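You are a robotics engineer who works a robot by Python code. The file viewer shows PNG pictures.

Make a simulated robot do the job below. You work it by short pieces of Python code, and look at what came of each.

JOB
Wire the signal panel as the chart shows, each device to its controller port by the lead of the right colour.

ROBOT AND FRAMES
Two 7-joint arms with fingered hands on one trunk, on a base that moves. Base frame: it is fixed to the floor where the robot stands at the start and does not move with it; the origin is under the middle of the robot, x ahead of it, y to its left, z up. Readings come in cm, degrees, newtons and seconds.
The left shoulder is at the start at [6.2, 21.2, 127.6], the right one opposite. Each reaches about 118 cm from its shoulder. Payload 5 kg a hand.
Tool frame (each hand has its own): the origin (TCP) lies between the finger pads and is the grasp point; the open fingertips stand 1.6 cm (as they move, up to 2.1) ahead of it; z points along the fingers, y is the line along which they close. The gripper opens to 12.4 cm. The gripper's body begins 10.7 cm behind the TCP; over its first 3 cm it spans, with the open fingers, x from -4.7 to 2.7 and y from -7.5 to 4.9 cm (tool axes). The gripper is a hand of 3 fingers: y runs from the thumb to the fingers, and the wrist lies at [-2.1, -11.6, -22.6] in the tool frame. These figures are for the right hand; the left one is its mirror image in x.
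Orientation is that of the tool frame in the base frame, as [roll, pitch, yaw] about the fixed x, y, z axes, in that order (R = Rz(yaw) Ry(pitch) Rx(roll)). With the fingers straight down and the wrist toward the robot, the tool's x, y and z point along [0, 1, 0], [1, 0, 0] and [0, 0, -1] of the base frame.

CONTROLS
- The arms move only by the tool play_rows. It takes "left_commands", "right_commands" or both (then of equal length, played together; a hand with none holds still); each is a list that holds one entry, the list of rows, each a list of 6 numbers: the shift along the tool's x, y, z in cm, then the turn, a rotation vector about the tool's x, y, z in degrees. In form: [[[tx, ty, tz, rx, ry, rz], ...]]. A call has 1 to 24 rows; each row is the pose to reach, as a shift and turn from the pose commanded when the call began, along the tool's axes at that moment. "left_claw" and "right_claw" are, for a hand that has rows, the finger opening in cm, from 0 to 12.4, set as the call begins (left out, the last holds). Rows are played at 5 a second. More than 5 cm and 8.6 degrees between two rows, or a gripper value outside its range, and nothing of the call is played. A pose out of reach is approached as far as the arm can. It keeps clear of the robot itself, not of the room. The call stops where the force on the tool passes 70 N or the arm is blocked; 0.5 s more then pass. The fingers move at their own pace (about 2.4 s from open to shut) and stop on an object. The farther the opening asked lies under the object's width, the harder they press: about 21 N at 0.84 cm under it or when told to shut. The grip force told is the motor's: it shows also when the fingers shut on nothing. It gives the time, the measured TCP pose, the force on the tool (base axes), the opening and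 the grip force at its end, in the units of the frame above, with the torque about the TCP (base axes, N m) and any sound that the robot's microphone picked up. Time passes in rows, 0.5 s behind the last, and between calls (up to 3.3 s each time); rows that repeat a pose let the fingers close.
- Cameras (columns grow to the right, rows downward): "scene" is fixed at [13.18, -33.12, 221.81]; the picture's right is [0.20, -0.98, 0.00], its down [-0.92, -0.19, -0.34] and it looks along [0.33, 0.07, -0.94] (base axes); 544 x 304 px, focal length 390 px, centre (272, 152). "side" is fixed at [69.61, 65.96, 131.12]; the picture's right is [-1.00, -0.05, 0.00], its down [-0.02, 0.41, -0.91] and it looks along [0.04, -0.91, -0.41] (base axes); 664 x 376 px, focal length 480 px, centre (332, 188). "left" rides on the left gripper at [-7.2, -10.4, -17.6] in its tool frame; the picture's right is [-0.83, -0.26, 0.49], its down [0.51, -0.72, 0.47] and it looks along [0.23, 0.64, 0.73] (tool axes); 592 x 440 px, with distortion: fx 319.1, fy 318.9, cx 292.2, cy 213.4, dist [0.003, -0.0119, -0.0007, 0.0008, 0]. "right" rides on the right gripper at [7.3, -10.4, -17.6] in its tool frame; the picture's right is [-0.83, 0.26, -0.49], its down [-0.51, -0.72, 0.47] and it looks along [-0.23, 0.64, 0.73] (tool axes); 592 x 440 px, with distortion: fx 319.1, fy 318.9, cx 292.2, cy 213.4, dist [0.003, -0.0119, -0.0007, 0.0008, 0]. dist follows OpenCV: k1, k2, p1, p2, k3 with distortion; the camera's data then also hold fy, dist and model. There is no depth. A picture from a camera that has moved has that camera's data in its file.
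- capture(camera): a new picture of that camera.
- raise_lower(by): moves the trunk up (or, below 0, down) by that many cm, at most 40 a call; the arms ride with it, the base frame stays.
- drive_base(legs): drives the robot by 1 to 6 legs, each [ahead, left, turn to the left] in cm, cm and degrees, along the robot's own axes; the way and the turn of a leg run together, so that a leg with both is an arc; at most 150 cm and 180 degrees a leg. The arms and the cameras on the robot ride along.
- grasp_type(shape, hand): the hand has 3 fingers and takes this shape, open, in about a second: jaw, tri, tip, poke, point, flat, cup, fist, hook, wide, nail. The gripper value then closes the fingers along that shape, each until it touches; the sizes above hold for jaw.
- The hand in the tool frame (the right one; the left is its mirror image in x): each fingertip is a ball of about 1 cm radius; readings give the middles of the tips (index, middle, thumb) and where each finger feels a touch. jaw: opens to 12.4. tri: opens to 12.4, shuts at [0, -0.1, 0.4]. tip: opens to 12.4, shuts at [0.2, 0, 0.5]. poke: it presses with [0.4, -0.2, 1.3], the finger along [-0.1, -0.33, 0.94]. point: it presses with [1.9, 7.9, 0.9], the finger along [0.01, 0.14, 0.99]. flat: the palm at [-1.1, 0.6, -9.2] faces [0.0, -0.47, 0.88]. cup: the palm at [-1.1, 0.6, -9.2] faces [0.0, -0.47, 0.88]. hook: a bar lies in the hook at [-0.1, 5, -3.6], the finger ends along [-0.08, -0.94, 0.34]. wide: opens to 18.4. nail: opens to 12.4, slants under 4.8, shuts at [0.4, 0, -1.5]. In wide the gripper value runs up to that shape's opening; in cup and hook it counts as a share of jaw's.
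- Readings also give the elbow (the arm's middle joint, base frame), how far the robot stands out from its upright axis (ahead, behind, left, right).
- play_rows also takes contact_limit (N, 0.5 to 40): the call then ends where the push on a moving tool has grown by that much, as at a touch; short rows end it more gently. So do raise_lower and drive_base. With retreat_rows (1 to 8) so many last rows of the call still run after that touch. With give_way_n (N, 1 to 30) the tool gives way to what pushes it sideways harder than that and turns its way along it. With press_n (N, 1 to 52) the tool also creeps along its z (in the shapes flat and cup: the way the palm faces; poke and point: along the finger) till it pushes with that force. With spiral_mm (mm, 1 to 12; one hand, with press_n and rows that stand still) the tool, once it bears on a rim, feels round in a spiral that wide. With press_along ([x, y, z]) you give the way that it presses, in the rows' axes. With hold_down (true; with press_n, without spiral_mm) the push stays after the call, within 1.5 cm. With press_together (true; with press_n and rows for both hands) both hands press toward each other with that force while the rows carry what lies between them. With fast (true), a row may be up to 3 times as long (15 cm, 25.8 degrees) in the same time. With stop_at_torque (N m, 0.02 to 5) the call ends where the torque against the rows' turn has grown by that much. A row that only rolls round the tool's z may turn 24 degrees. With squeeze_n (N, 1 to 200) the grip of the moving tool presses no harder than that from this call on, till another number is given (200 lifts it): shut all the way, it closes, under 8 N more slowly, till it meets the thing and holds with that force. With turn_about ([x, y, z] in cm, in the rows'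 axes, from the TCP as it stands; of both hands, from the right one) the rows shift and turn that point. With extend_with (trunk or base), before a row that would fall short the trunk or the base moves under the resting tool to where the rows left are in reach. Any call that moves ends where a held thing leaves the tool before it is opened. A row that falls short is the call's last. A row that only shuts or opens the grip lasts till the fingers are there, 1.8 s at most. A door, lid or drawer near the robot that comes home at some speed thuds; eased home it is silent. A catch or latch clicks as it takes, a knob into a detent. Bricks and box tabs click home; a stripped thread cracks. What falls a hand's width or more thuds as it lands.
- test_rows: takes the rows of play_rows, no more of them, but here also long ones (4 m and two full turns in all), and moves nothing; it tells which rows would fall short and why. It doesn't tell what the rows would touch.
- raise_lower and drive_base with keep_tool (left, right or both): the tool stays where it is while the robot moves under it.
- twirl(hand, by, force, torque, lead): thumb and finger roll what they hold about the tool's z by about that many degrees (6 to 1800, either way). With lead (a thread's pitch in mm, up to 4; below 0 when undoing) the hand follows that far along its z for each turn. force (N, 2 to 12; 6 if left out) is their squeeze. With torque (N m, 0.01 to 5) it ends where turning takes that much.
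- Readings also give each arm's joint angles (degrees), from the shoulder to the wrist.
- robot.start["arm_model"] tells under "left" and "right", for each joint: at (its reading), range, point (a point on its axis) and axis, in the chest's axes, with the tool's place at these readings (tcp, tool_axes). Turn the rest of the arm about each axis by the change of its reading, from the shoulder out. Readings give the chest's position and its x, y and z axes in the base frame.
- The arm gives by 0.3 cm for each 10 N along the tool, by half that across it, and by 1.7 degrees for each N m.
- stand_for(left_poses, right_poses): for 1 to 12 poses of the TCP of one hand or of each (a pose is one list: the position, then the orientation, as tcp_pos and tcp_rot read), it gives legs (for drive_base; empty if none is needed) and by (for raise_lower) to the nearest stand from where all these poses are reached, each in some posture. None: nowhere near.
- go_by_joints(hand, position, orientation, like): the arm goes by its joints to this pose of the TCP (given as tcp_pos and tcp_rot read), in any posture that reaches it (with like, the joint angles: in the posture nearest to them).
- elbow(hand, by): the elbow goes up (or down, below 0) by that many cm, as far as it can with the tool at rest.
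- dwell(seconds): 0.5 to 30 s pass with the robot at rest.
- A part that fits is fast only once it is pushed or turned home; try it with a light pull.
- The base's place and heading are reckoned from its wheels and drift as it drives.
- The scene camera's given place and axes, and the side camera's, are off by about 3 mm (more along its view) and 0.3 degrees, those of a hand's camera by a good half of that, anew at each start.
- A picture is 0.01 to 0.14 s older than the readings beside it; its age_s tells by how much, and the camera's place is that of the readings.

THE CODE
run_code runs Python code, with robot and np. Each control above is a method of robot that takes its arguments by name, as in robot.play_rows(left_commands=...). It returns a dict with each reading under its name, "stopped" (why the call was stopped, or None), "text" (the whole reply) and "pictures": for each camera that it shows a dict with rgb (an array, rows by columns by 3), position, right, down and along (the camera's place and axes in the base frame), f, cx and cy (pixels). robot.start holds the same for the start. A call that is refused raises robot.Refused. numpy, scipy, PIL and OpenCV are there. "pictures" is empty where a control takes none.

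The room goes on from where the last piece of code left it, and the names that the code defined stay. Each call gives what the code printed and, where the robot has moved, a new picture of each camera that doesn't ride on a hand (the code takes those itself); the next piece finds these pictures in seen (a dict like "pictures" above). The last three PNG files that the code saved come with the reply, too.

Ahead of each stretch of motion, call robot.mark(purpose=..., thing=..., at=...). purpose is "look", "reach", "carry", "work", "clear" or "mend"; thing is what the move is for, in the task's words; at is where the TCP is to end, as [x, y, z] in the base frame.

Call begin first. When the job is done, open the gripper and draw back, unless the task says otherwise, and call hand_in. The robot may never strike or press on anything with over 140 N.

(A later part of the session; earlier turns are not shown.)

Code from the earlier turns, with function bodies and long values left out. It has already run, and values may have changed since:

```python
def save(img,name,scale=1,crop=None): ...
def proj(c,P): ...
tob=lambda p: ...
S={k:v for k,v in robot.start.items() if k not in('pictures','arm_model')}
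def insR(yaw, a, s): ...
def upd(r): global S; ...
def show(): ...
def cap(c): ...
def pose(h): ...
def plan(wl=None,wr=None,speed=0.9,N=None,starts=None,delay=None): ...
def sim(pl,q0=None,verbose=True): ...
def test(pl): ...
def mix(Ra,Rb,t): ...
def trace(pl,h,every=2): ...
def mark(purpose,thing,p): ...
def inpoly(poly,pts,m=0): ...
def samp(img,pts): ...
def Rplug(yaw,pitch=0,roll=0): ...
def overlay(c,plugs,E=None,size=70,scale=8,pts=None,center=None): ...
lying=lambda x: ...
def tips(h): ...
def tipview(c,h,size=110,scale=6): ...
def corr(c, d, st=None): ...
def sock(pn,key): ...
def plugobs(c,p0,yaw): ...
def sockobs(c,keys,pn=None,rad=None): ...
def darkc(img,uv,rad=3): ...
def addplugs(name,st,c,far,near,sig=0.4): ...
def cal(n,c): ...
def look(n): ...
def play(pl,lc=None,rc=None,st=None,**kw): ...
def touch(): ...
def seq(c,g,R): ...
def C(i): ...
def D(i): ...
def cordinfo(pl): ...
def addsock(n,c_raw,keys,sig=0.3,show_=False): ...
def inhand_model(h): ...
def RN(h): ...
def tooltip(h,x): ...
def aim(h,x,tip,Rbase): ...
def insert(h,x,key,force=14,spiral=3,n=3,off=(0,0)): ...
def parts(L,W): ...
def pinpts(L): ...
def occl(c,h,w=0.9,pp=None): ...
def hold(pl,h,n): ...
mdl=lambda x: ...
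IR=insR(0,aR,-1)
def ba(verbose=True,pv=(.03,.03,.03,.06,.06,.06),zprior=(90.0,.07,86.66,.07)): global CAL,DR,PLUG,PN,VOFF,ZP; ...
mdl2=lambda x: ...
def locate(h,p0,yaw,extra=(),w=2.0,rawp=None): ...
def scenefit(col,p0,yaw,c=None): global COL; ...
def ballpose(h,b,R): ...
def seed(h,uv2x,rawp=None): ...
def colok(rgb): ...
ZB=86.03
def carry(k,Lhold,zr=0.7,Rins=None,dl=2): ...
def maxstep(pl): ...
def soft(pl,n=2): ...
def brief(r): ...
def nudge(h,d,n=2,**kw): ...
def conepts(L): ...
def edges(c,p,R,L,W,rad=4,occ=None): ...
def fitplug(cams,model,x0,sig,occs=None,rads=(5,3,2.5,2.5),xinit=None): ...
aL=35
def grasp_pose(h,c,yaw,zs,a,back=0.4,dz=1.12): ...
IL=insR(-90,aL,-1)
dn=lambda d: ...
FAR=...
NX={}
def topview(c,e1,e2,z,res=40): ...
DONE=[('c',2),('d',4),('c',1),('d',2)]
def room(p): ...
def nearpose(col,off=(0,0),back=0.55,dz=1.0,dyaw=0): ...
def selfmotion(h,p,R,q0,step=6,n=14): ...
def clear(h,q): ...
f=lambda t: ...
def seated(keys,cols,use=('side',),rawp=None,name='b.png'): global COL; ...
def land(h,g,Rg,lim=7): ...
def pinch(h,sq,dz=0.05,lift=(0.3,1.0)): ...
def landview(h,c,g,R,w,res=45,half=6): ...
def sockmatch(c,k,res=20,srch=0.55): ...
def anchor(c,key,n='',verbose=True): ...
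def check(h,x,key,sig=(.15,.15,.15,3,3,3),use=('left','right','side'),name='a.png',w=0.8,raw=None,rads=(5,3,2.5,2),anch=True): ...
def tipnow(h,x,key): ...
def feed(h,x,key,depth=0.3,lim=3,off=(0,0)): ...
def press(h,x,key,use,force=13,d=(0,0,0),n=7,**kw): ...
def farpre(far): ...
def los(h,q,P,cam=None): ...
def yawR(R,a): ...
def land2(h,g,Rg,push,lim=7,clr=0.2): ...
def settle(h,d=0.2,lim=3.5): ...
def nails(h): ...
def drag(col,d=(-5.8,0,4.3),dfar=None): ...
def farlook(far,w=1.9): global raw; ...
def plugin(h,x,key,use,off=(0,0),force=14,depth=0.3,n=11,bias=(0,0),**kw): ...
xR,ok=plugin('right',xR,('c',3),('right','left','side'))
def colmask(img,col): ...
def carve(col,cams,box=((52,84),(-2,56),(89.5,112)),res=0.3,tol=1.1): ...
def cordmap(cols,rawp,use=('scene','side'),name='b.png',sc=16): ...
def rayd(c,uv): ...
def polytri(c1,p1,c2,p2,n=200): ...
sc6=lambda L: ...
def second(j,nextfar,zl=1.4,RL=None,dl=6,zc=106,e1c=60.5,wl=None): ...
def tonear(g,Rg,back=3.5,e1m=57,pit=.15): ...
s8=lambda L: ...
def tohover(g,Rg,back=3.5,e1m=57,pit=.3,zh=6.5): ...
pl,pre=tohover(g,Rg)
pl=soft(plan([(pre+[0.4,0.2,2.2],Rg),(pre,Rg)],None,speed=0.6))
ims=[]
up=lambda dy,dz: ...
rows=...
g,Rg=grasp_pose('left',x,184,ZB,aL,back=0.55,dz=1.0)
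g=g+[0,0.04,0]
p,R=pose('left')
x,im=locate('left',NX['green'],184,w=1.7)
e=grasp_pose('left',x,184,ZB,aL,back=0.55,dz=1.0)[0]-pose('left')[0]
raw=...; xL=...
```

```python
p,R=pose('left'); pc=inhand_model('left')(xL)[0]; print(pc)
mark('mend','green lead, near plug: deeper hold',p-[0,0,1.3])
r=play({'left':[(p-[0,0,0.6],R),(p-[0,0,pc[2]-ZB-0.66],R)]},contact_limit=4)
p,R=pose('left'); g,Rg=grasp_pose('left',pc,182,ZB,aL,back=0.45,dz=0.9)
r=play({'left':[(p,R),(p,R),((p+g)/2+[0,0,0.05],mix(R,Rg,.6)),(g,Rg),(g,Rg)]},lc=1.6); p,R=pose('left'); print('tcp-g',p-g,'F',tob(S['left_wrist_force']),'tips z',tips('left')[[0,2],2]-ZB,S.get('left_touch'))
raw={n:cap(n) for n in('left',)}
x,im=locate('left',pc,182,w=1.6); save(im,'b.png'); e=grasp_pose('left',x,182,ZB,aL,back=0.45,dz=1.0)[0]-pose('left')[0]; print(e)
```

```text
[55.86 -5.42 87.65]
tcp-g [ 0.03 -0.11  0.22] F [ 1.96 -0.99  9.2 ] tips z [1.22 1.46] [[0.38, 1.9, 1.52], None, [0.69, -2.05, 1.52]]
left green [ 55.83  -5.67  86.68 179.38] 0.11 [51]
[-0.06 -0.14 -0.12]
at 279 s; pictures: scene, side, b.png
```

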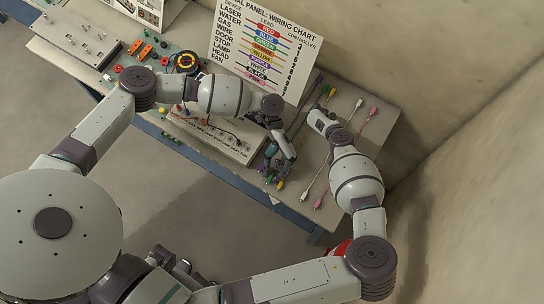

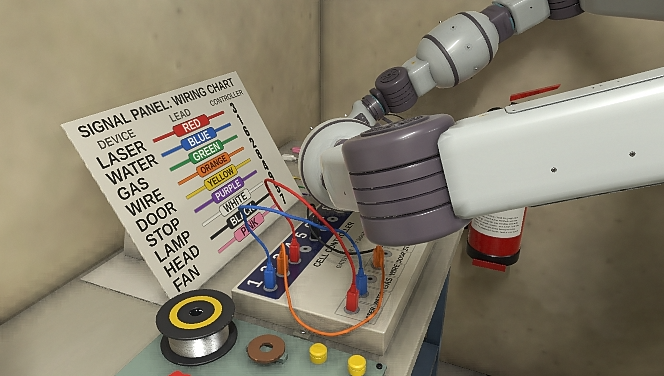

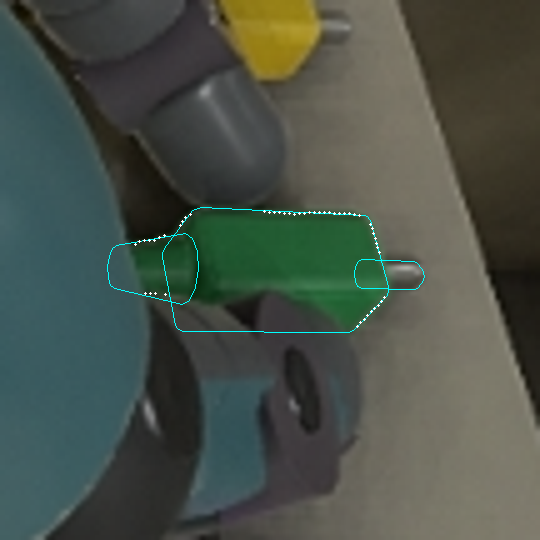

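```python
mark('reach','green lead, near plug',pose('left')[0])
r=pinch('left',12,dz=-0.03,lift=(0.5,1.2)); show()
xL,raw=check('left',[0.95,-0.1,-0.65,5,0,-3],('d',3),sig=(.3,.08,.15,3,3,4),use=('left',),w=0.8,anch=False)
```

```text
['time_s: 280.3']
w  g 5.4 F [ 0.44  0.27 -0.3 ] [[-0.25, 1.44, 0.48], [1.15, -0.44, -7.03], [0.06, -1.6, 0.33]] [[-0.21, 0.73, 0.51], None, [-0.07, -0.6, 0.37]]
left tcp [56.91 -5.53 88.28] q [ 96.  19. -96.  75. 140. -69. -26.] elbow [ 53.  42. 113.] wrist [ 76.   6. 100.] F [ 0.44  0.27 -0.3 ] w 0.83 g 5.4
right tcp [ 88.1  -11.14  90.16] q [ 119.   45. -124.   88.   -2.    6.   30.] elbow [ 40. -43. 128.] wrist [ 72. -23. 106.] F [0.53 0.3  0.  ] w 1.93 g 0.1
left x [ 1.06 -0.18 -0.79  4.65  0.69 -5.58] rms 0.2 n [54] axis [-1.    0.06 -0.02] tip-sock [ -7.26 -34.43  -2.53]
at 280 s; pictures: scene, side, a.png
```

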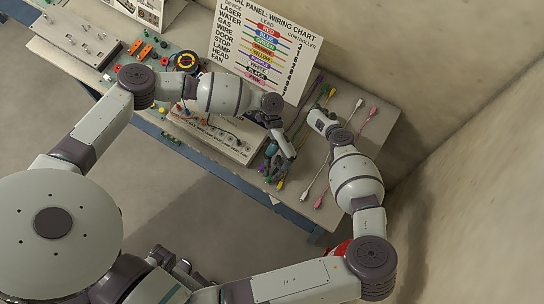

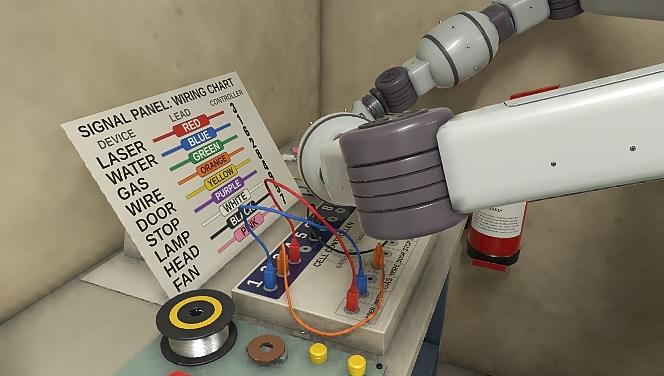

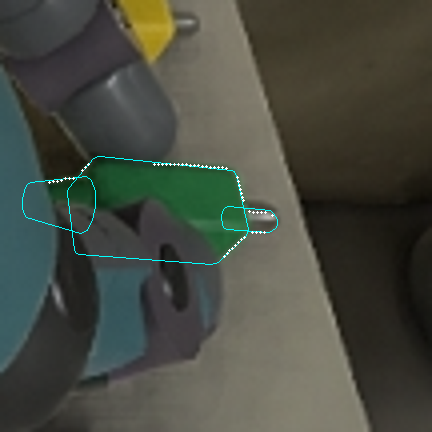

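```python
def drag(col,d=(-5.8,0,4.3),dfar=None,N=7,dr=0):
    p,R=pose('left'); d=np.array(d,float); far=np.array(FAR[col])+(dfar if dfar is not None else [d[0]-0.7,0])
    pre,RgR=farpre(far); pr,Rr=pose('right')
    wl=[(p+[d[0]*.25,d[1]*.15,d[2]*.55],R),(p+d,R)]
    pl=soft(plan(wl,[((pr+pre)/2+[0,0,0.3],mix(Rr,RgR,.5)),(pre,RgR)],N=N,delay={'right':dr})); sim(pl); print(maxstep(pl)); test(pl); return pl,far
pl,far=drag('green',d=(-11,0,4.5),dfar=[-12,-0.2],N=10,dr=2)
mark('carry','green lead',pl['left'][-1][0])
r=play(pl); show(); touch()
XF,gR,RgR=farlook(far); save(raw['right']['rgb'],'b.png',1.3)
sim(plan(None,[(gR,RgR)]))
```

```text
rows 11 {('left', 'bench'): (4.9, 'hand', 0), ('left', 'box'): (3.2, 'wrist', 0), ('left', 'plugs'): (3.8, 'fore', 0), ('right', 'wall'): (5.5, 'upper', 3)}
  left [ 99.  25. -98.  97. 137. -57. -16.] elbow [ 53.  47. 116.]
  right [ 120.   44. -125.   98.   -2.   -4.   31.] elbow [ 40. -43. 129.]
0.31
every row is in reach
left tcp [45.67 -5.56 92.64] q [ 99.  25. -98.  96. 137. -57. -16.] elbow [ 53.  47. 115.] wrist [ 65.   6. 105.] F [0.38 0.14 0.5 ] w 0.81 g 5.5
right tcp [83.44 -5.02 90.2 ] q [ 119.   44. -125.   98.   -2.   -4.   30.] elbow [ 40. -43. 129.] wrist [ 68. -16. 106.] F [-0.67  0.08  0.4 ] w 1.93 g 0.0
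   left_torque: [0.02, 0.04, 0.0]
   left_fingertips: [[-0.25, 1.44, 0.48], [1.2, -0.24, -7.0], [0.02, -1.47, 0.41]]
   left_touch: [[-0.21, 0.62, 0.48], -, [-0.04, -0.69, 0.37]]
   right_torque: [0.0, 0.01, 0.01]
   right_fingertips: [[0.21, 1.83, 0.52], [-1.34, -0.39, -5.64], [0.02, -2.04, 0.23]]
far [87.13 -5.24 86.68  0.87] 0.15 33
rows 2 {('right', 'bench'): (4.7, 'cam', 1)}
  right [ 115.   42. -121.   92.   -3.   -0.   30.] elbow [ 41. -41. 126.]
at 283 s; pictures: scene, side, a.png, b.png
```

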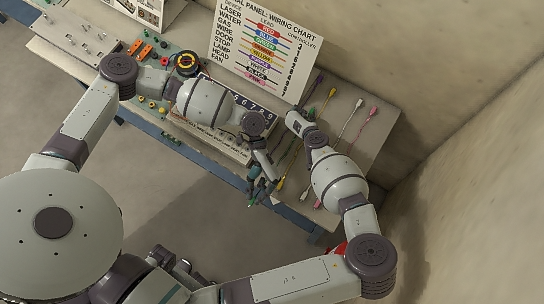

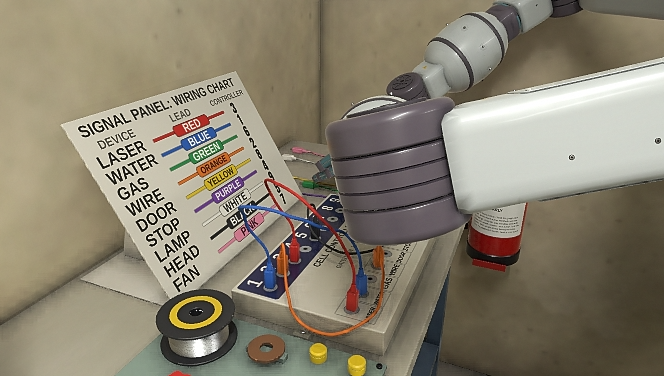

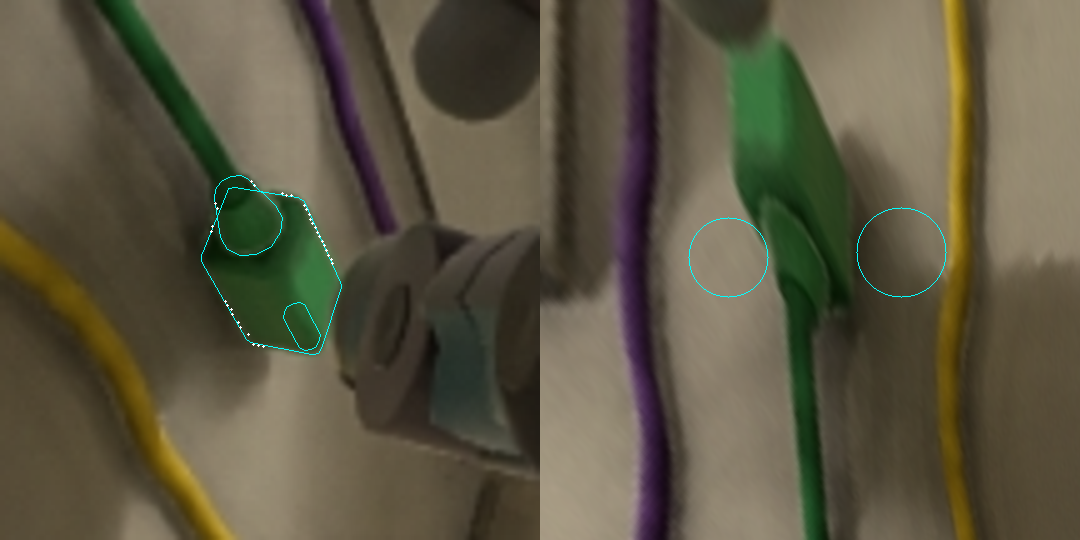

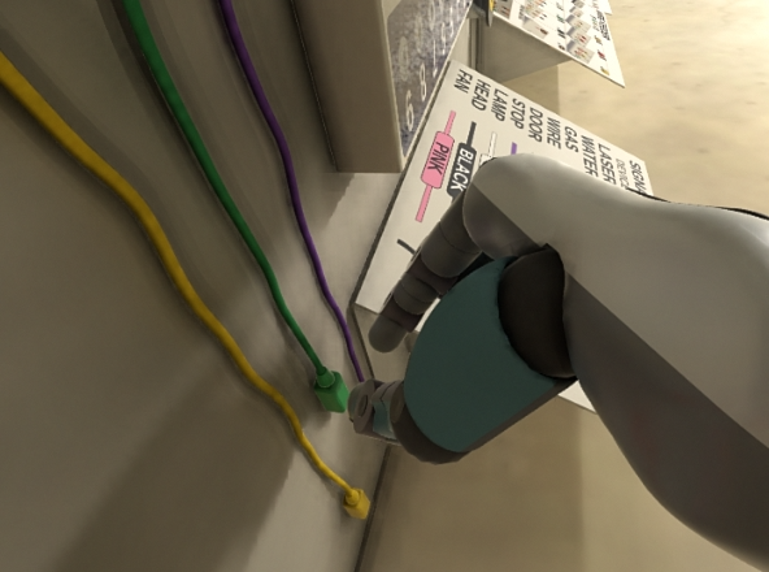

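```python
def fz(h): return tob(S[h+'_wrist_force'])[2]
def seat(h,fmin=3.0):
    for i in range(2):
        if fz(h)>=fmin and nails(h): break
        p,R=pose(h); d=0.12 if nails(h) else 0.22; r=play({h:[(p-[0,0,d],R)]*2}); print('  seat F',tob(S[h+'_wrist_force']),S.get(h+'_touch'))
def takefar(XF,gR,RgR,key,thing):
    global raw,xR
    mark('reach',thing,gR)
    r=land('right',gR+[0,0.05,-0.05],RgR,lim=12); seat('right')
    raw={n:cap(n) for n in('right',)}
    x,im=locate('right',XF,XF[3],w=1.9); save(im,'b.png'); e=gR-pose('right')[0]; print(e)
    if nails('right') and abs(e[0])<0.35 and abs(e[1])<0.3:
        r=pinch('right',None,dz=0.03); show()
        xR,raw=check('right',[0.8,0.1,-0.9,0,0,0],key,sig=(.2,.1,.2,4,4,4),use=('right',),w=0.8,anch=False); return True
takefar(XF,gR,RgR,('c',6),'green lead, far plug')
```

```text
tcp-g [ 0.03 -0.11  0.13] F [-0.49  0.46  0.  ] tips z [1.01 1.31] None
  seat F [-0.9  -1.61  3.7 ] [[0.64, 2.23, 1.76], None, None]
right green [87.04 -5.08 86.68  1.22] 0.39 [19]
[-0.05  0.01 -0.04]
['time_s: 287.9']
w  g 9.5 F [ 0.01 -0.32 -0.1 ] [[0.23, 1.3, 0.51], [-1.36, -0.28, -7.04], [0.0, -1.62, 0.28]] [[0.22, 0.61, 0.54], None, [0.07, -0.81, 0.36]]
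left tcp [45.63 -5.54 92.69] q [ 99.  25. -98.  96. 137. -57. -16.] elbow [ 53.  47. 116.] wrist [ 65.   6. 105.] F [0.36 0.77 0.  ] w 0.81 g 5.7
right tcp [86.23 -5.   88.28] q [ 116.   42. -122.   92.   -2.    0.   30.] elbow [ 41. -41. 127.] wrist [ 71. -17. 104.] F [ 0.01 -0.32 -0.1 ] w 0.97 g 9.5
right x [ 0.95  0.06 -0.87 -0.23 -0.02  1.53] rms 0.08 n [17] axis [ 1.    0.04 -0.  ] tip-sock [ 16.45 -22.58  -2.58]
at 288 s; pictures: scene, side, b.png, a.png
```

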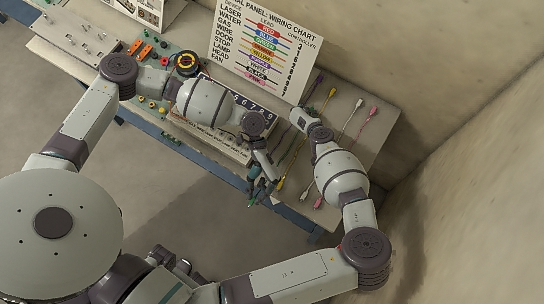

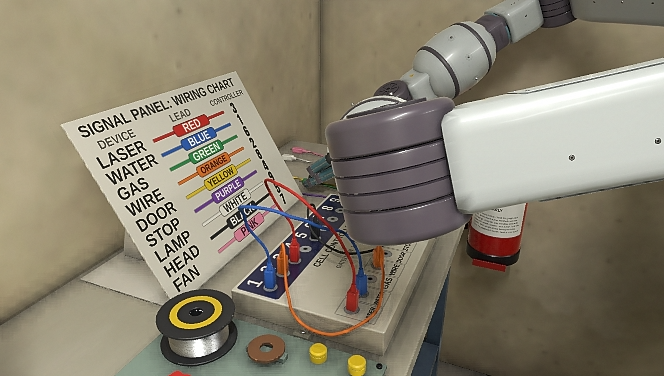

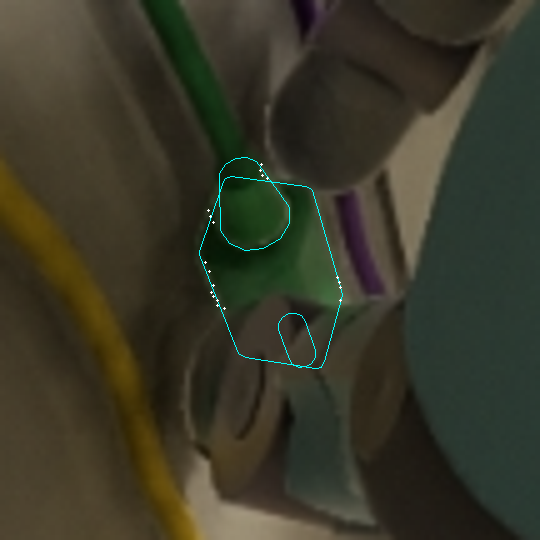

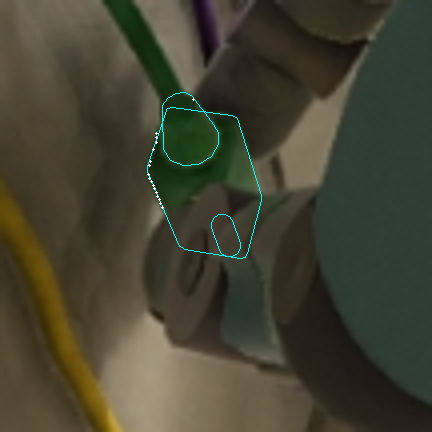

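```python
def carry2(k,Lhold,zr=1.3,Rins=None,dl=2,app=(0.8,-0.8),RLh=None):
    pl_,Rl=pose('left'); pr_,Rr=pose('right'); Rins=IR if Rins is None else Rins; RLh=IL if RLh is None else RLh
    tg=aim('right',xR,C(k)+[0,-0.05,zr],Rins); Lh=np.array(Lhold,float)
    f=lambda t:pl_[1]+(Lh[1]-pl_[1])*t; fr=lambda t:pr_[1]+(tg[0][1]-pr_[1])*t; fe=lambda t:pl_[0]+(Lh[0]-pl_[0])*t; re=lambda t:pr_[0]+(tg[0][0]-pr_[0])*t
    wl=[([fe(.2),f(.04),97],Rl),([fe(.5),f(.22),104],mix(Rl,RLh,.15)),([fe(.85),f(.58),111],mix(Rl,RLh,.55)),([Lh[0],f(.9),Lh[2]+1],mix(Rl,RLh,.92)),(Lh,RLh)]
    wr=[(pr_+[-0.2,0,2.5],Rr),([re(.05),fr(.1),97],mix(Rr,tg[1],.08)),([re(.25),fr(.33),103],mix(Rr,tg[1],.35)),([re(.7),fr(.72),104],mix(Rr,tg[1],.82)),(tg[0]+[app[0],app[1],6],tg[1]),(tg[0]+[app[0]*.4,0,2.0],tg[1]),tg]
    pl=plan(wl,wr,speed=0.92)
    N=len(pl['left']); pl['left']=plan(wl,None,N=N-dl)['left']; pl['left']+=[pl['left'][-1]]*dl
    pl=soft(pl); sim(pl); print(maxstep(pl)); test(pl); cordinfo(pl)
    return pl,tg
pl,tg=carry2(6,[61,29,109.5]); trace(pl,'right',3)
print([round(room(p_+R_@tooltip('right',xR)[0])['chart'],1) for p_,R_ in pl['right']])
```

```text
rows 21 {('left', 'plugs'): (5.5, 'wrist', 0), 'arms': (4.3, 'hand', 'cam', 4)}
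  left [122.  77. -96. 135.  82. -42. -36.] elbow [ 26.  78. 129.]
  right [ 112.   36. -109.  109.   37.  -32.  115.] elbow [ 45. -37. 125.]
0.91
every row is in reach
  gap,low [(33, 84), (29, 88), (25, 91), (22, 93), (21, 95), (20, 96), (20, 96), (20, 96), (20, 95), (22, 91), (23, 91)]
    0 [86. -5. 90.] [ 118.   42. -124.   93.   -1.    0.   30.] [ 41. -41. 128.] 
    3 [85. -2. 99.] [ 133.   38. -132.   98.   13.   -3.   44.] [ 42. -39. 138.] 
    6 [ 83.   2. 103.] [ 139.   35. -135.  101.   28.   -6.   58.] [ 42. -37. 142.] 
    9 [ 81.   5. 104.] [ 139.   35. -132.  103.   41.  -11.   69.] [ 42. -37. 143.] 
    12 [ 79.   9. 104.] [ 135.   36. -126.  106.   49.  -18.   82.] [ 42. -38. 140.] 
    15 [ 76.  13. 103.] [ 127.   38. -116.  109.   51.  -27.  100.] [ 43. -38. 135.] 
    18 [73. 17. 96.] [ 114.   36. -110.  109.   38.  -32.  115.] [ 45. -37. 126.] 
    20 [73. 17. 95.] [ 113.   36. -109.  109.   37.  -32.  115.] [ 45. -37. 125.] 
[np.float64(5.5), np.float64(5.0), np.float64(3.9), np.float64(4.0), np.float64(4.8), np.float64(5.9), np.float64(6.9), np.float64(7.7), np.float64(8.6), np.float64(9.5), np.float64(10.4), np.float64(11.3), np.float64(12.3), np.float64(13.3), np.float64(14.3), np.float64(15.1), np.float64(15.7), np.float64(15.0), np.float64(13.9), np.float64(13.7), np.float64(13.6)]
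at 288 s; pictures: scene, side
```

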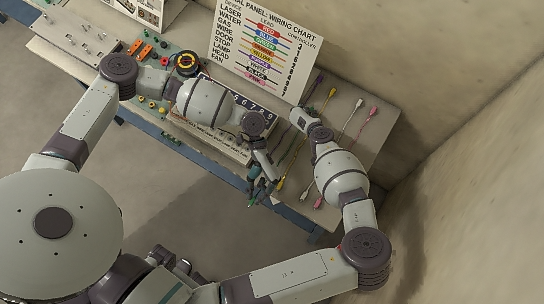

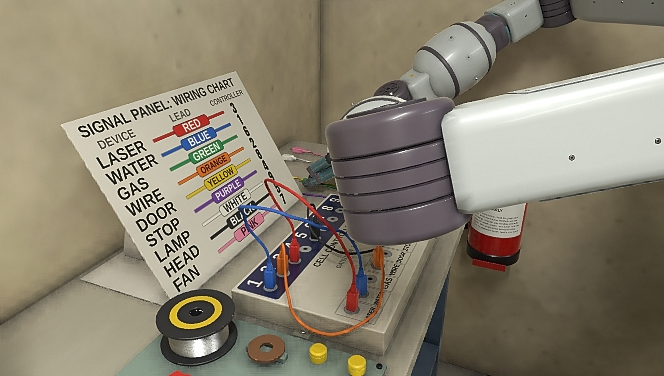

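```python
mark('carry','green lead to port 6',tg[0])
r=play(pl); show(); touch()
xR,raw=check('right',xR,('c',6),sig=(.2,.15,.2,4,5,5),use=('right','left','side'),w=0.8)
```

```text
left tcp [ 61.12  29.15 109.67] q [122.  77. -96. 135.  82. -42. -36.] elbow [ 26.  78. 129.] wrist [ 50.  41. 129.] F [ 0.33  0.55 -0.5 ] w 0.8 g 5.5
right tcp [72.98 16.89 94.75] q [ 113.   36. -110.  109.   37.  -32.  115.] elbow [ 45. -37. 126.] wrist [ 62.   1. 111.] F [1.32 0.17 0.  ] w 0.93 g 9.6
   left_torque: [0.01, 0.03, 0.02]
   left_fingertips: [[-0.31, 1.48, 0.62], [1.21, -0.36, -7.12], [-0.04, -1.5, 0.33]]
   left_touch: [[-0.1, 0.73, 0.52], -, [-0.09, -0.65, 0.47]]
   right_torque: [0.02, 0.0, -0.01]
   right_fingertips: [[0.3, 1.37, 0.57], [-1.36, -0.28, -7.04], [0.06, -1.57, 0.3]]
   right_touch: [[0.35, 0.69, 0.5], -, [0.09, -0.69, 0.29]]
   right anchor [0.   0.06] n 2 sd [0.02 0.01]
   left anchor [ 0.19 -0.23] n 8 sd [0.03 0.02]
   side anchor [-0.06  0.08] n 5 sd [0.01 0.02]
right x [ 0.64  0.08 -0.96  3.49 -0.87 -2.96] rms 0.19 n [19, 36, 29] axis [-0.08 -0.02 -1.  ] tip-sock [-0.28 -0.02  1.73]
at 293 s; pictures: scene, side, a.png
```

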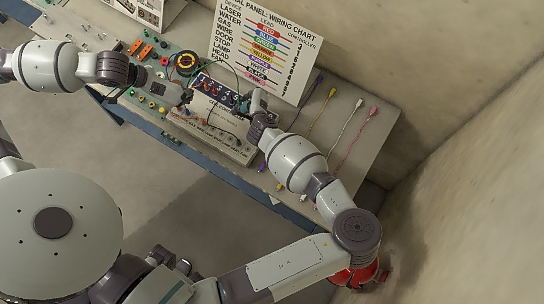

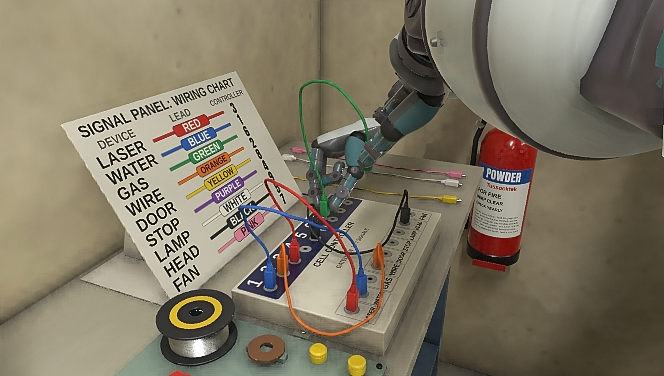

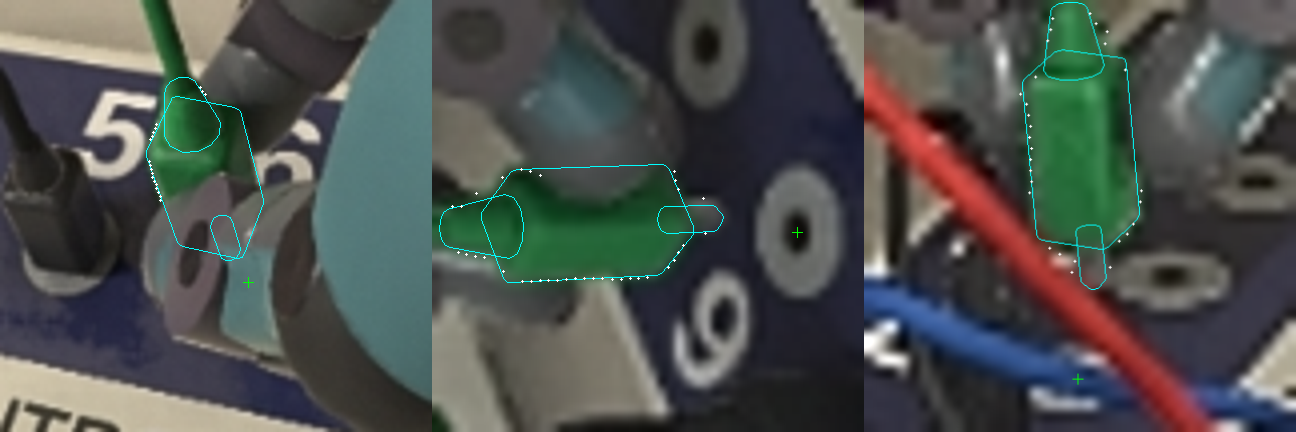

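```python
xR,ok=plugin('right',xR,('c',6),('right','left','side')); print(ok)
```

```text
NOTE stopped in row 6 (right hand): the force on the tool changed by as much as was asked; the commanded pose now lies on the row's line, as far along as the tool got ["stopped in row 6 (right hand): the force on the tool changed by as much as was asked; the commanded pose now lies on the row's line, as far along as the tool got"]
fed: tip-sock [ 0.02  0.01 -0.17] F [-1.84  0.07 -1.  ] g 11.4
   right anchor [-0.04 -0.16] n 2 sd [0.03 0.06]
   left anchor [ 0.18 -0.24] n 6 sd [0.03 0.03]
   side anchor [-0.06  0.06] n 4 sd [0.02 0.01]
right x [ 0.62  0.07 -0.79  3.37 -2.46 -3.64] rms 0.26 n [27, 27, 16] axis [-0.02 -0.02 -1.  ] tip-sock [ 0.03 -0.   -0.16]
['time_s: 297.9', 'heard: snap']
tcp [73.07 16.8  91.99] F [-3.04 -1.01 14.3 ] g 21.4 tilt [ 1.38 -3.23  0.2 ]
   right anchor [-0.08 -0.05] n 1 sd [0. 0.]
   left anchor [-0.17  0.12] n 4 sd [0.02 0.02]
   side anchor [-0.06  0.06] n 4 sd [0.02 0.01]
right x [ 0.57 -0.04 -0.86 -0.92 -0.77 -5.42] rms 0.2 n [28, 29, 9] axis [-0.04  0.01 -1.  ] tip-sock [-0.09 -0.01 -0.95]
True
at 298 s; pictures: scene, side, b.png, a.png
```

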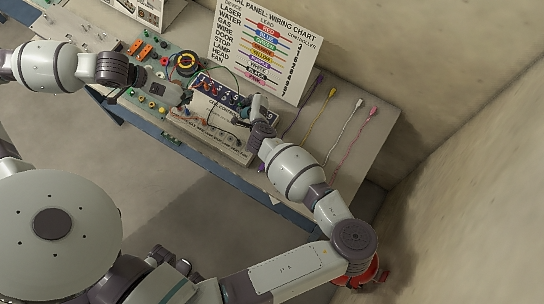

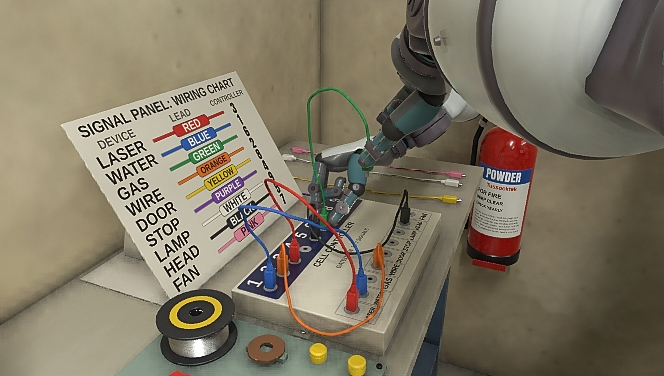

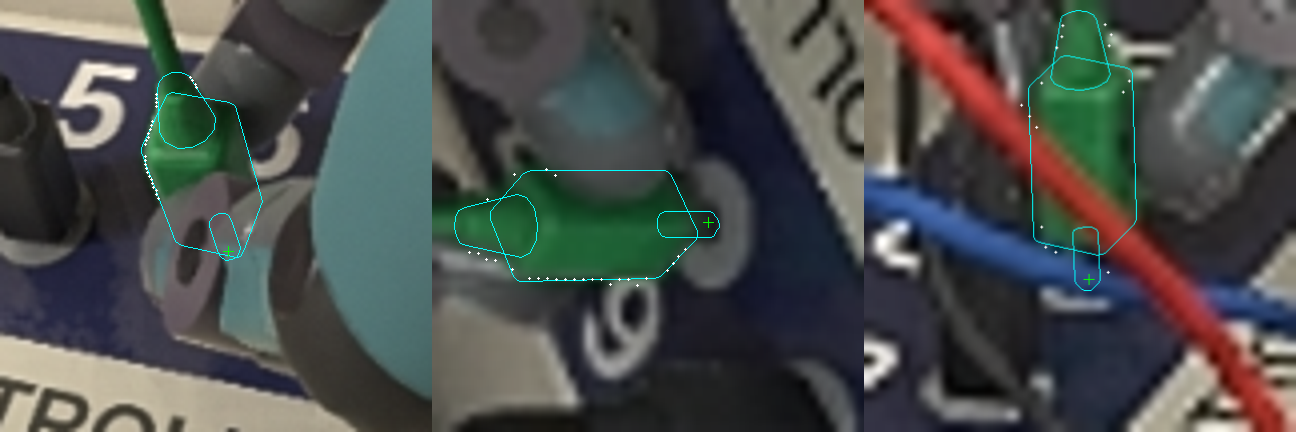

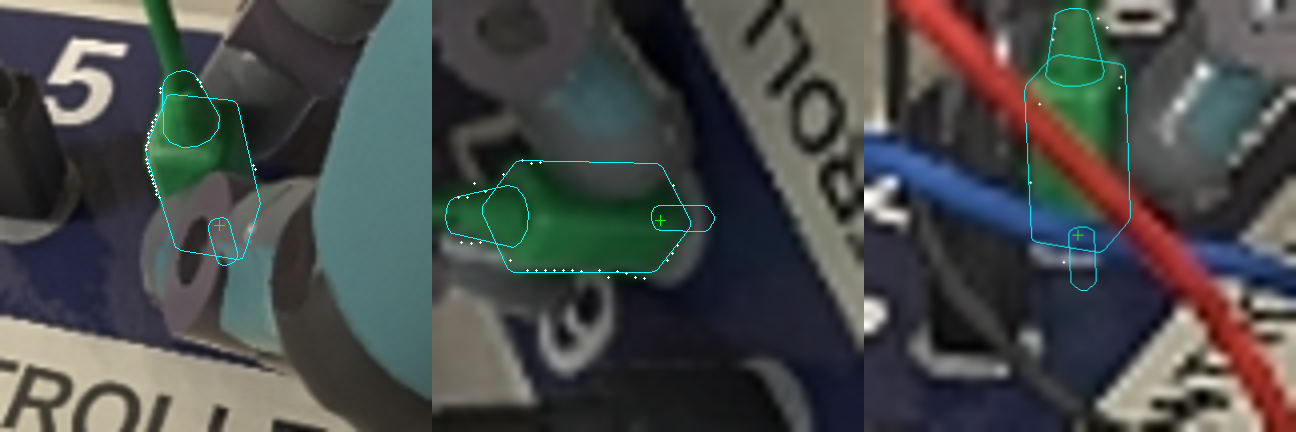

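```python
DONE.append(('c',6))
raw={n:cap(n) for n in('scene','left','side')}
cS,cD,cL=cal('scene',raw['scene']),cal('side',raw['side']),cal('left',raw['left'])
print([proj(c,D(3)).round(1) for c in(cS,cD,cL)])
save(raw['left']['rgb'],'a.png',3,crop=(292,100,592,440)); save(raw['scene']['rgb'],'b.png',10,crop=(160,80,240,140)); save(raw['side']['rgb'],'c.png',7,crop=(320,220,420,340))
```

```text
[array([[196.3, 118.8]]), array([[370.1, 278.6]]), array([[473.2, 279.7]])]
at 298 s; pictures: a.png, b.png, c.png
```

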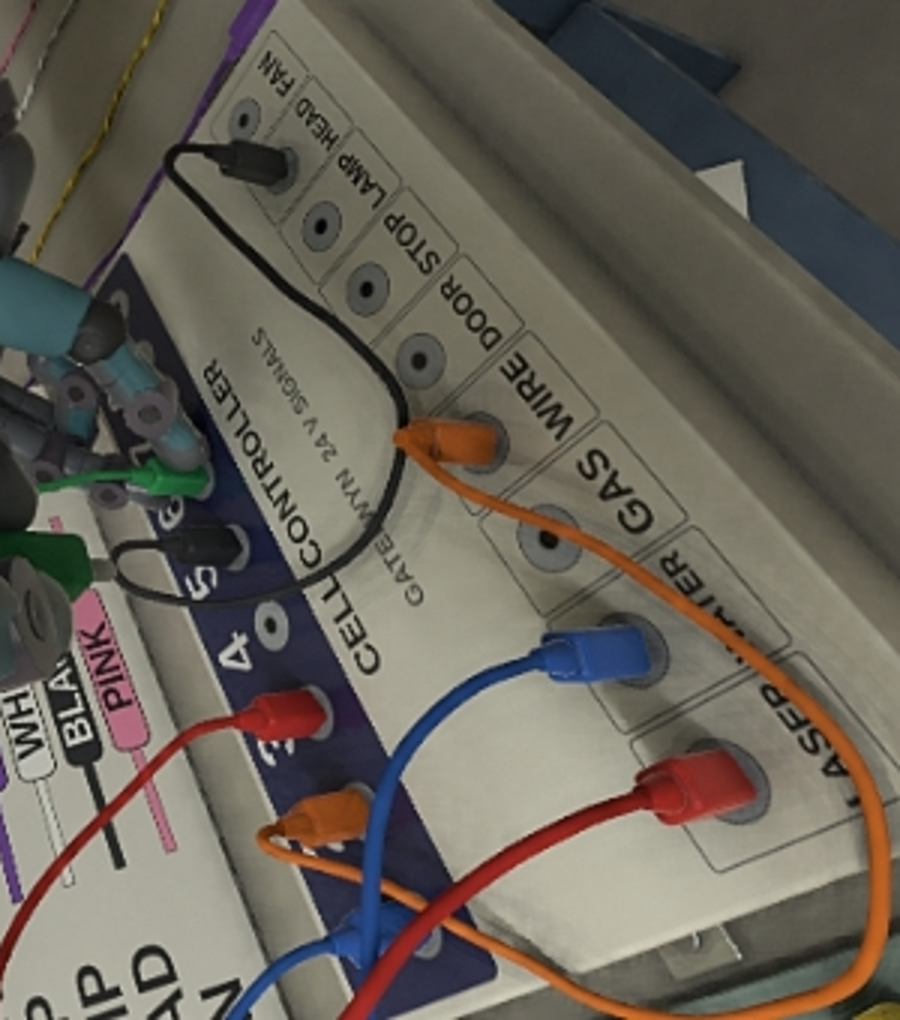

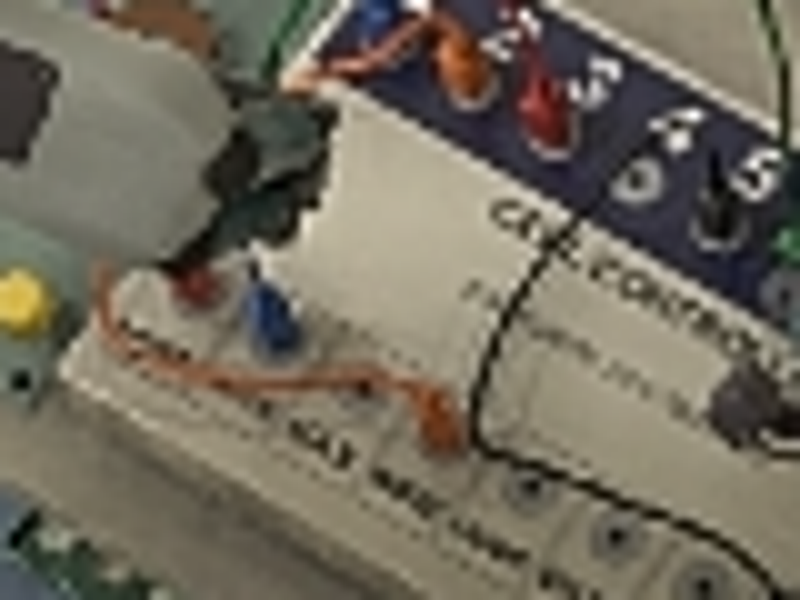

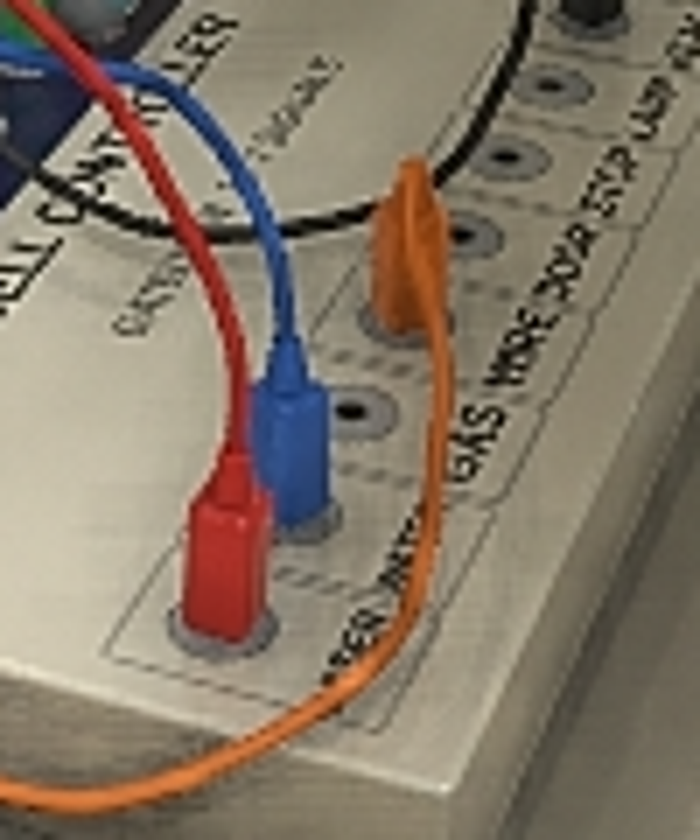

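```python
l3=lambda L:np.array(L)/3+[292,100]; d7=lambda L:np.array(L)/7+[320,220]; s10=lambda L:np.array(L)/10+[160,80]
OL=l3([(398,437),(425,465),(470,497),(520,515),(570,535),(620,562),(680,605),(760,665),(830,735)])
print('orange L/side'); polytri(cL,OL,cD,d7([(413,160),(410,215),(425,285),(440,370),(437,470),(428,550),(405,630),(350,690),(250,755)]))
print('orange L/scene'); polytri(cL,OL,cS,s10([(425,395),(405,385),(365,372),(320,378),(270,385),(215,385),(160,370),(120,345),(103,300)]))
print('blue L/side'); polytri(cL,l3([(535,660),(490,672),(440,705),(400,755),(378,820),(372,900)]),cD,d7([(288,340),(280,270),(255,200),(215,130),(160,80),(80,62),(0,55)]))
```

```text
orange L/side
0 [[60.7, 25.3, 93.6, np.float64(0.2)]]
1 [[60.3, 26.8, 93.9, np.float64(0.6)]]
2 [[59.7, 28.4, 93.9, np.float64(1.4)]]
3 [[59.1, 29.5, 93.3, np.float64(2.2)]]
4 [[58.5, 30.5, 92.7, np.float64(2.8)]]
5 [[58.1, 31.7, 92.2, np.float64(3.4)]]
6 [[57.6, 33.2, 91.9, np.float64(4.0)]]
7 [[57.2, 35.2, 91.5, np.float64(5.0)], [59.4, 34.4, 86.5, np.float64(7.3)]]
8 [[56.9, 37.0, 91.6, np.float64(5.7)], [57.6, 36.9, 90.2, np.float64(6.5)]]
orange L/scene
0 [[60.5, 25.5, 94.0, np.float64(0.0)], [58.5, 27.3, 97.2, np.float64(2.7)], [54.0, 31.2, 104.6, np.float64(7.3)]]
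1 [[60.6, 26.5, 93.4, np.float64(0.9)], [59.3, 27.6, 95.6, np.float64(2.3)], [54.2, 31.7, 104.0, np.float64(7.4)]]
2 [[61.3, 27.2, 91.1, np.float64(0.7)], [59.7, 28.4, 93.9, np.float64(2.5)], [54.5, 32.2, 102.8, np.float64(7.3)]]
3 [[58.9, 29.6, 93.6, np.float64(3.3)], [54.6, 32.6, 101.5, np.float64(7.1)]]
4 [[58.3, 30.7, 93.1, np.float64(3.9)], [54.9, 32.8, 99.8, np.float64(6.8)]]
5 [[58.0, 31.7, 92.4, np.float64(4.3)], [55.4, 33.2, 97.7, np.float64(6.4)]]
6 [[58.3, 32.9, 90.5, np.float64(4.5)], [56.0, 34.0, 95.5, np.float64(6.3)]]
7 [[59.2, 34.5, 87.1, np.float64(4.5)], [56.7, 35.3, 92.6, np.float64(6.3)]]
8 [[61.6, 36.1, 80.8, np.float64(3.9)], [57.1, 37.0, 91.2, np.float64(6.8)]]
blue L/side
0 [[60.9, 33.0, 94.0, np.float64(0.0), 'miss 0.0']]
1 [[61.1, 33.1, 95.7, np.float64(1.1)]]
2 [[61.6, 33.6, 97.6, np.float64(2.2)]]
3 [[62.1, 34.5, 99.4, np.float64(3.1)]]
4 [[62.4, 35.7, 100.7, np.float64(3.8)]]
5 [[62.7, 37.1, 101.7, np.float64(4.4)]]
at 298 s; pictures: none, as the robot has not moved
```

```python
xL,_=check('left',xL,('d',3),sig=(.25,.08,.15,3,4,4),use=('left','side'),w=0.8,anch=False,raw=raw,name='c.png')
WAIT=np.array([90.5,-10])
pl,tgL=second(3,WAIT,RL=insR(-20,aL,-1),dl=7,wl=lambda t,p,R:[([61.3,28.6,105.5],mix(R,t[1],.55)),(t[0]+[1.3,0,4.5],mix(R,t[1],.95)),(t[0]+[1.1,0,0.9],t[1]),t])
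qs=sim(pl,verbose=False); print(los('left',qs['left'],D(3)+[0,0,1.5]))
```

```text
left x [ 1.26 -0.08 -0.61  3.48  0.23 -4.38] rms 0.16 n [47, 16] axis [ 0.01  0.08 -1.  ] tip-sock [ 0.94  0.19 16.12]
rows 23 {('right', 'wall'): (5.2, 'upper', 19), ('right', 'plugs'): (5.6, 'hand', 1)}
  left [ 103.   52. -101.  138.   21.  -98.   61.] elbow [ 42.  66. 121.]
  right [ 118.   45. -124.   90.   -5.    4.   33.] elbow [ 40. -43. 129.]
0.89
every row is in reach
(0.5, 'upper')
at 298 s; pictures: scene, side, c.png
```

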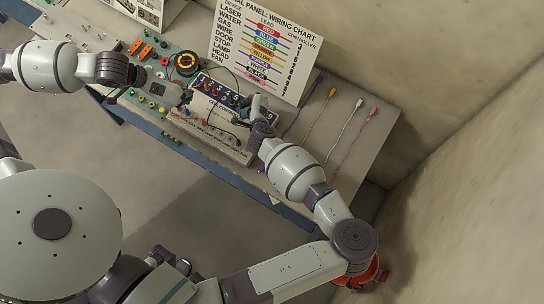

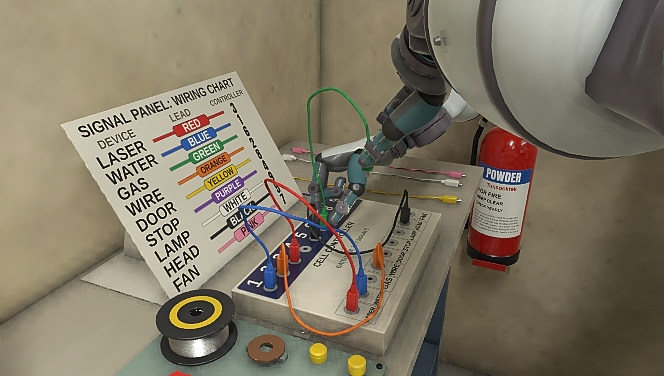

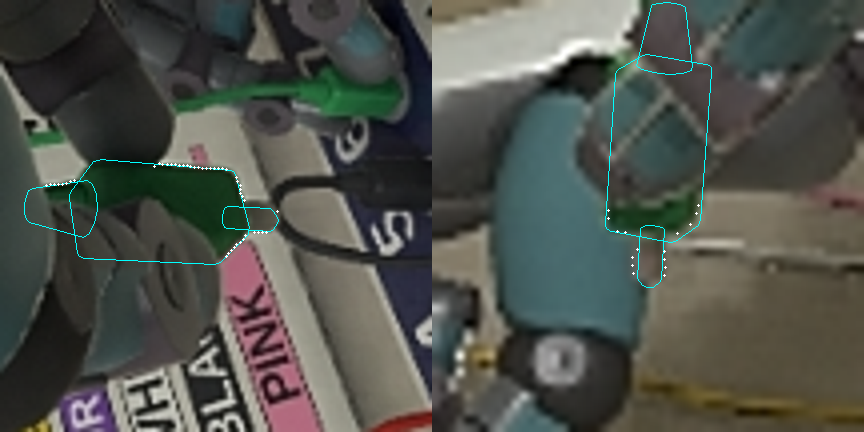

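```python
mark('carry','green plug to GAS',tgL[0])
r=play(pl,rc=1.9); show()
r=upd(robot.elbow(hand='left',by=8)); show(); touch()
xL,raw=check('left',xL,('d',3),sig=(.25,.1,.15,3,4,4),use=('left','side'),w=0.8)
```

```text
left tcp [60.48 28.52 95.06] q [ 102.   52. -100.  138.   20.  -98.   60.] elbow [ 42.  66. 120.] wrist [ 44.  23. 114.] F [-0.14 -0.48 -0.7 ] w 0.62 g 5.1
right tcp [87.11 -9.88 89.7 ] q [ 119.   44. -125.   90.   -2.    4.   31.] elbow [ 40. -43. 129.] wrist [ 71. -21. 106.] F [ 0.45 -0.37 -1.  ] w 1.91 g 0.0
left tcp [60.49 28.56 95.07] q [ 117.   49. -117.  138.   25.  -94.   70.] elbow [ 45.  65. 128.] wrist [ 44.  23. 114.] F [0.02 0.54 0.2 ] w 0.48 g 5.7
right tcp [87.12 -9.85 89.75] q [ 119.   44. -125.   90.   -2.    4.   31.] elbow [ 40. -43. 129.] wrist [ 71. -21. 106.] F [-0.29 -0.96 -0.2 ] w 1.91 g 0.0
   left_torque: [-0.03, 0.01, -0.01]
   left_fingertips: [[-0.34, 1.46, 0.57], [1.15, -0.24, -6.95], [0.01, -1.62, 0.37]]
   left_touch: [[-0.24, 0.61, 0.61], -, [-0.04, -0.68, 0.43]]
   right_torque: [0.0, 0.0, 0.03]
   right_fingertips: [[0.18, 1.86, 0.61], [-1.32, -0.4, -5.77], [0.03, -2.05, 0.34]]
   left anchor [-0.11 -0.07] n 4 sd [0.01 0.02]
   side anchor [-0.05  0.05] n 2 sd [0. 0.]
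left x [ 1.28 -0.11 -0.74  4.41 -1.66 -5.35] rms 0.19 n [36, 30] axis [-0.02 -0.02 -1.  ] tip-sock [0.08 0.01 1.39]
at 307 s; pictures: scene, side, a.png
```

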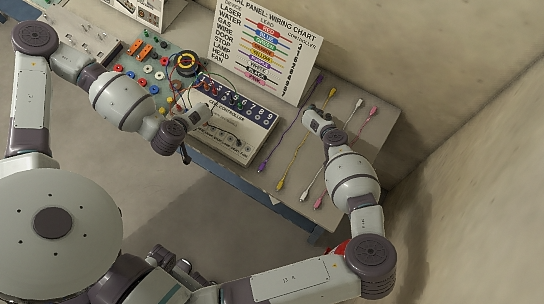

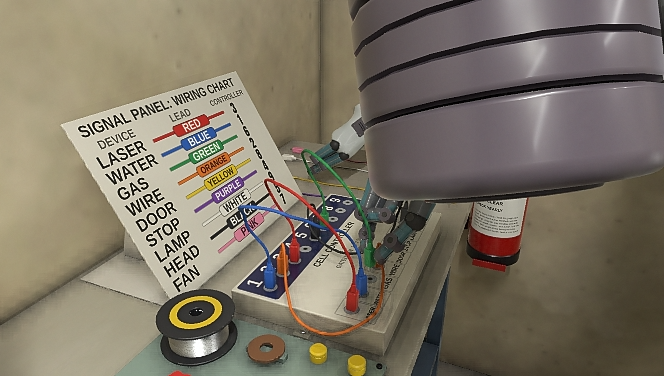

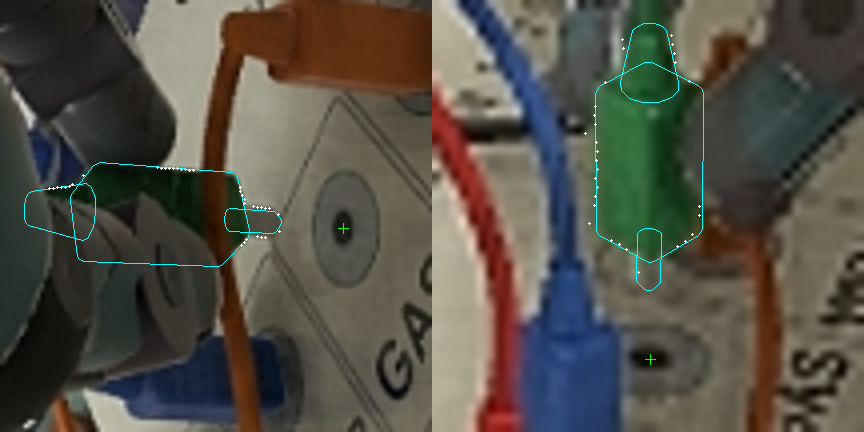

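```python
R_=pose('left')[1]
xL,ok=plugin('left',xL,('d',3),('left','side'),force=14,depth=0.38,n=12,bias=-0.08*R_[:2,1],squeeze_n=17); print(ok); touch()
```

```text
NOTE stopped in row 6 (left hand): the force on the tool changed by as much as was asked; the commanded pose now lies on the row's line, as far along as the tool got ["stopped in row 6 (left hand): the force on the tool changed by as much as was asked; the commanded pose now lies on the row's line, as far along as the tool got"]
fed: tip-sock [ 0.   -0.01 -0.28] F [ 0.64 -0.3   0.4 ] g 6.7
   left anchor [-0.1  -0.14] n 3 sd [0.03 0.01]
   side anchor [-0.06  0.05] n 1 sd [0. 0.]
left x [ 1.22  0.04 -0.66  6.75 -1.66 -7.53] rms 0.17 n [26, 28] axis [-0.04  0.02 -1.  ] tip-sock [ 0.02 -0.02 -0.21]
['time_s: 311.4']
tcp [60.18 28.23 92.63] F [ 0.38 -2.2  13.  ] g 17.6 tilt [-4.15 -4.44 69.63]
   left anchor [-0.1  -0.15] n 2 sd [0.01 0.01]
   side anchor [-0.06  0.06] n 1 sd [0. 0.]
left x [ 0.78  0.17 -0.78 15.65 -2.52 -7.6 ] rms 0.26 n [14, 29] axis [-0.04  0.01 -1.  ] tip-sock [-0.01 -0.18 -0.5 ]
False
   left_torque: [-0.03, -0.11, -0.01]
   left_fingertips: [[-0.18, 1.35, 0.56], [1.13, -0.24, -7.03], [0.41, -1.27, 0.33]]
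   left_touch: [[-0.05, 0.72, 0.61], -, [0.22, -0.66, 0.3]]
   right_torque: [0.01, 0.0, 0.0]
   right_fingertips: [[0.18, 1.86, 0.61], [-1.32, -0.4, -5.77], [0.03, -2.05, 0.34]]
at 311 s; pictures: scene, side, b.png, a.png
```

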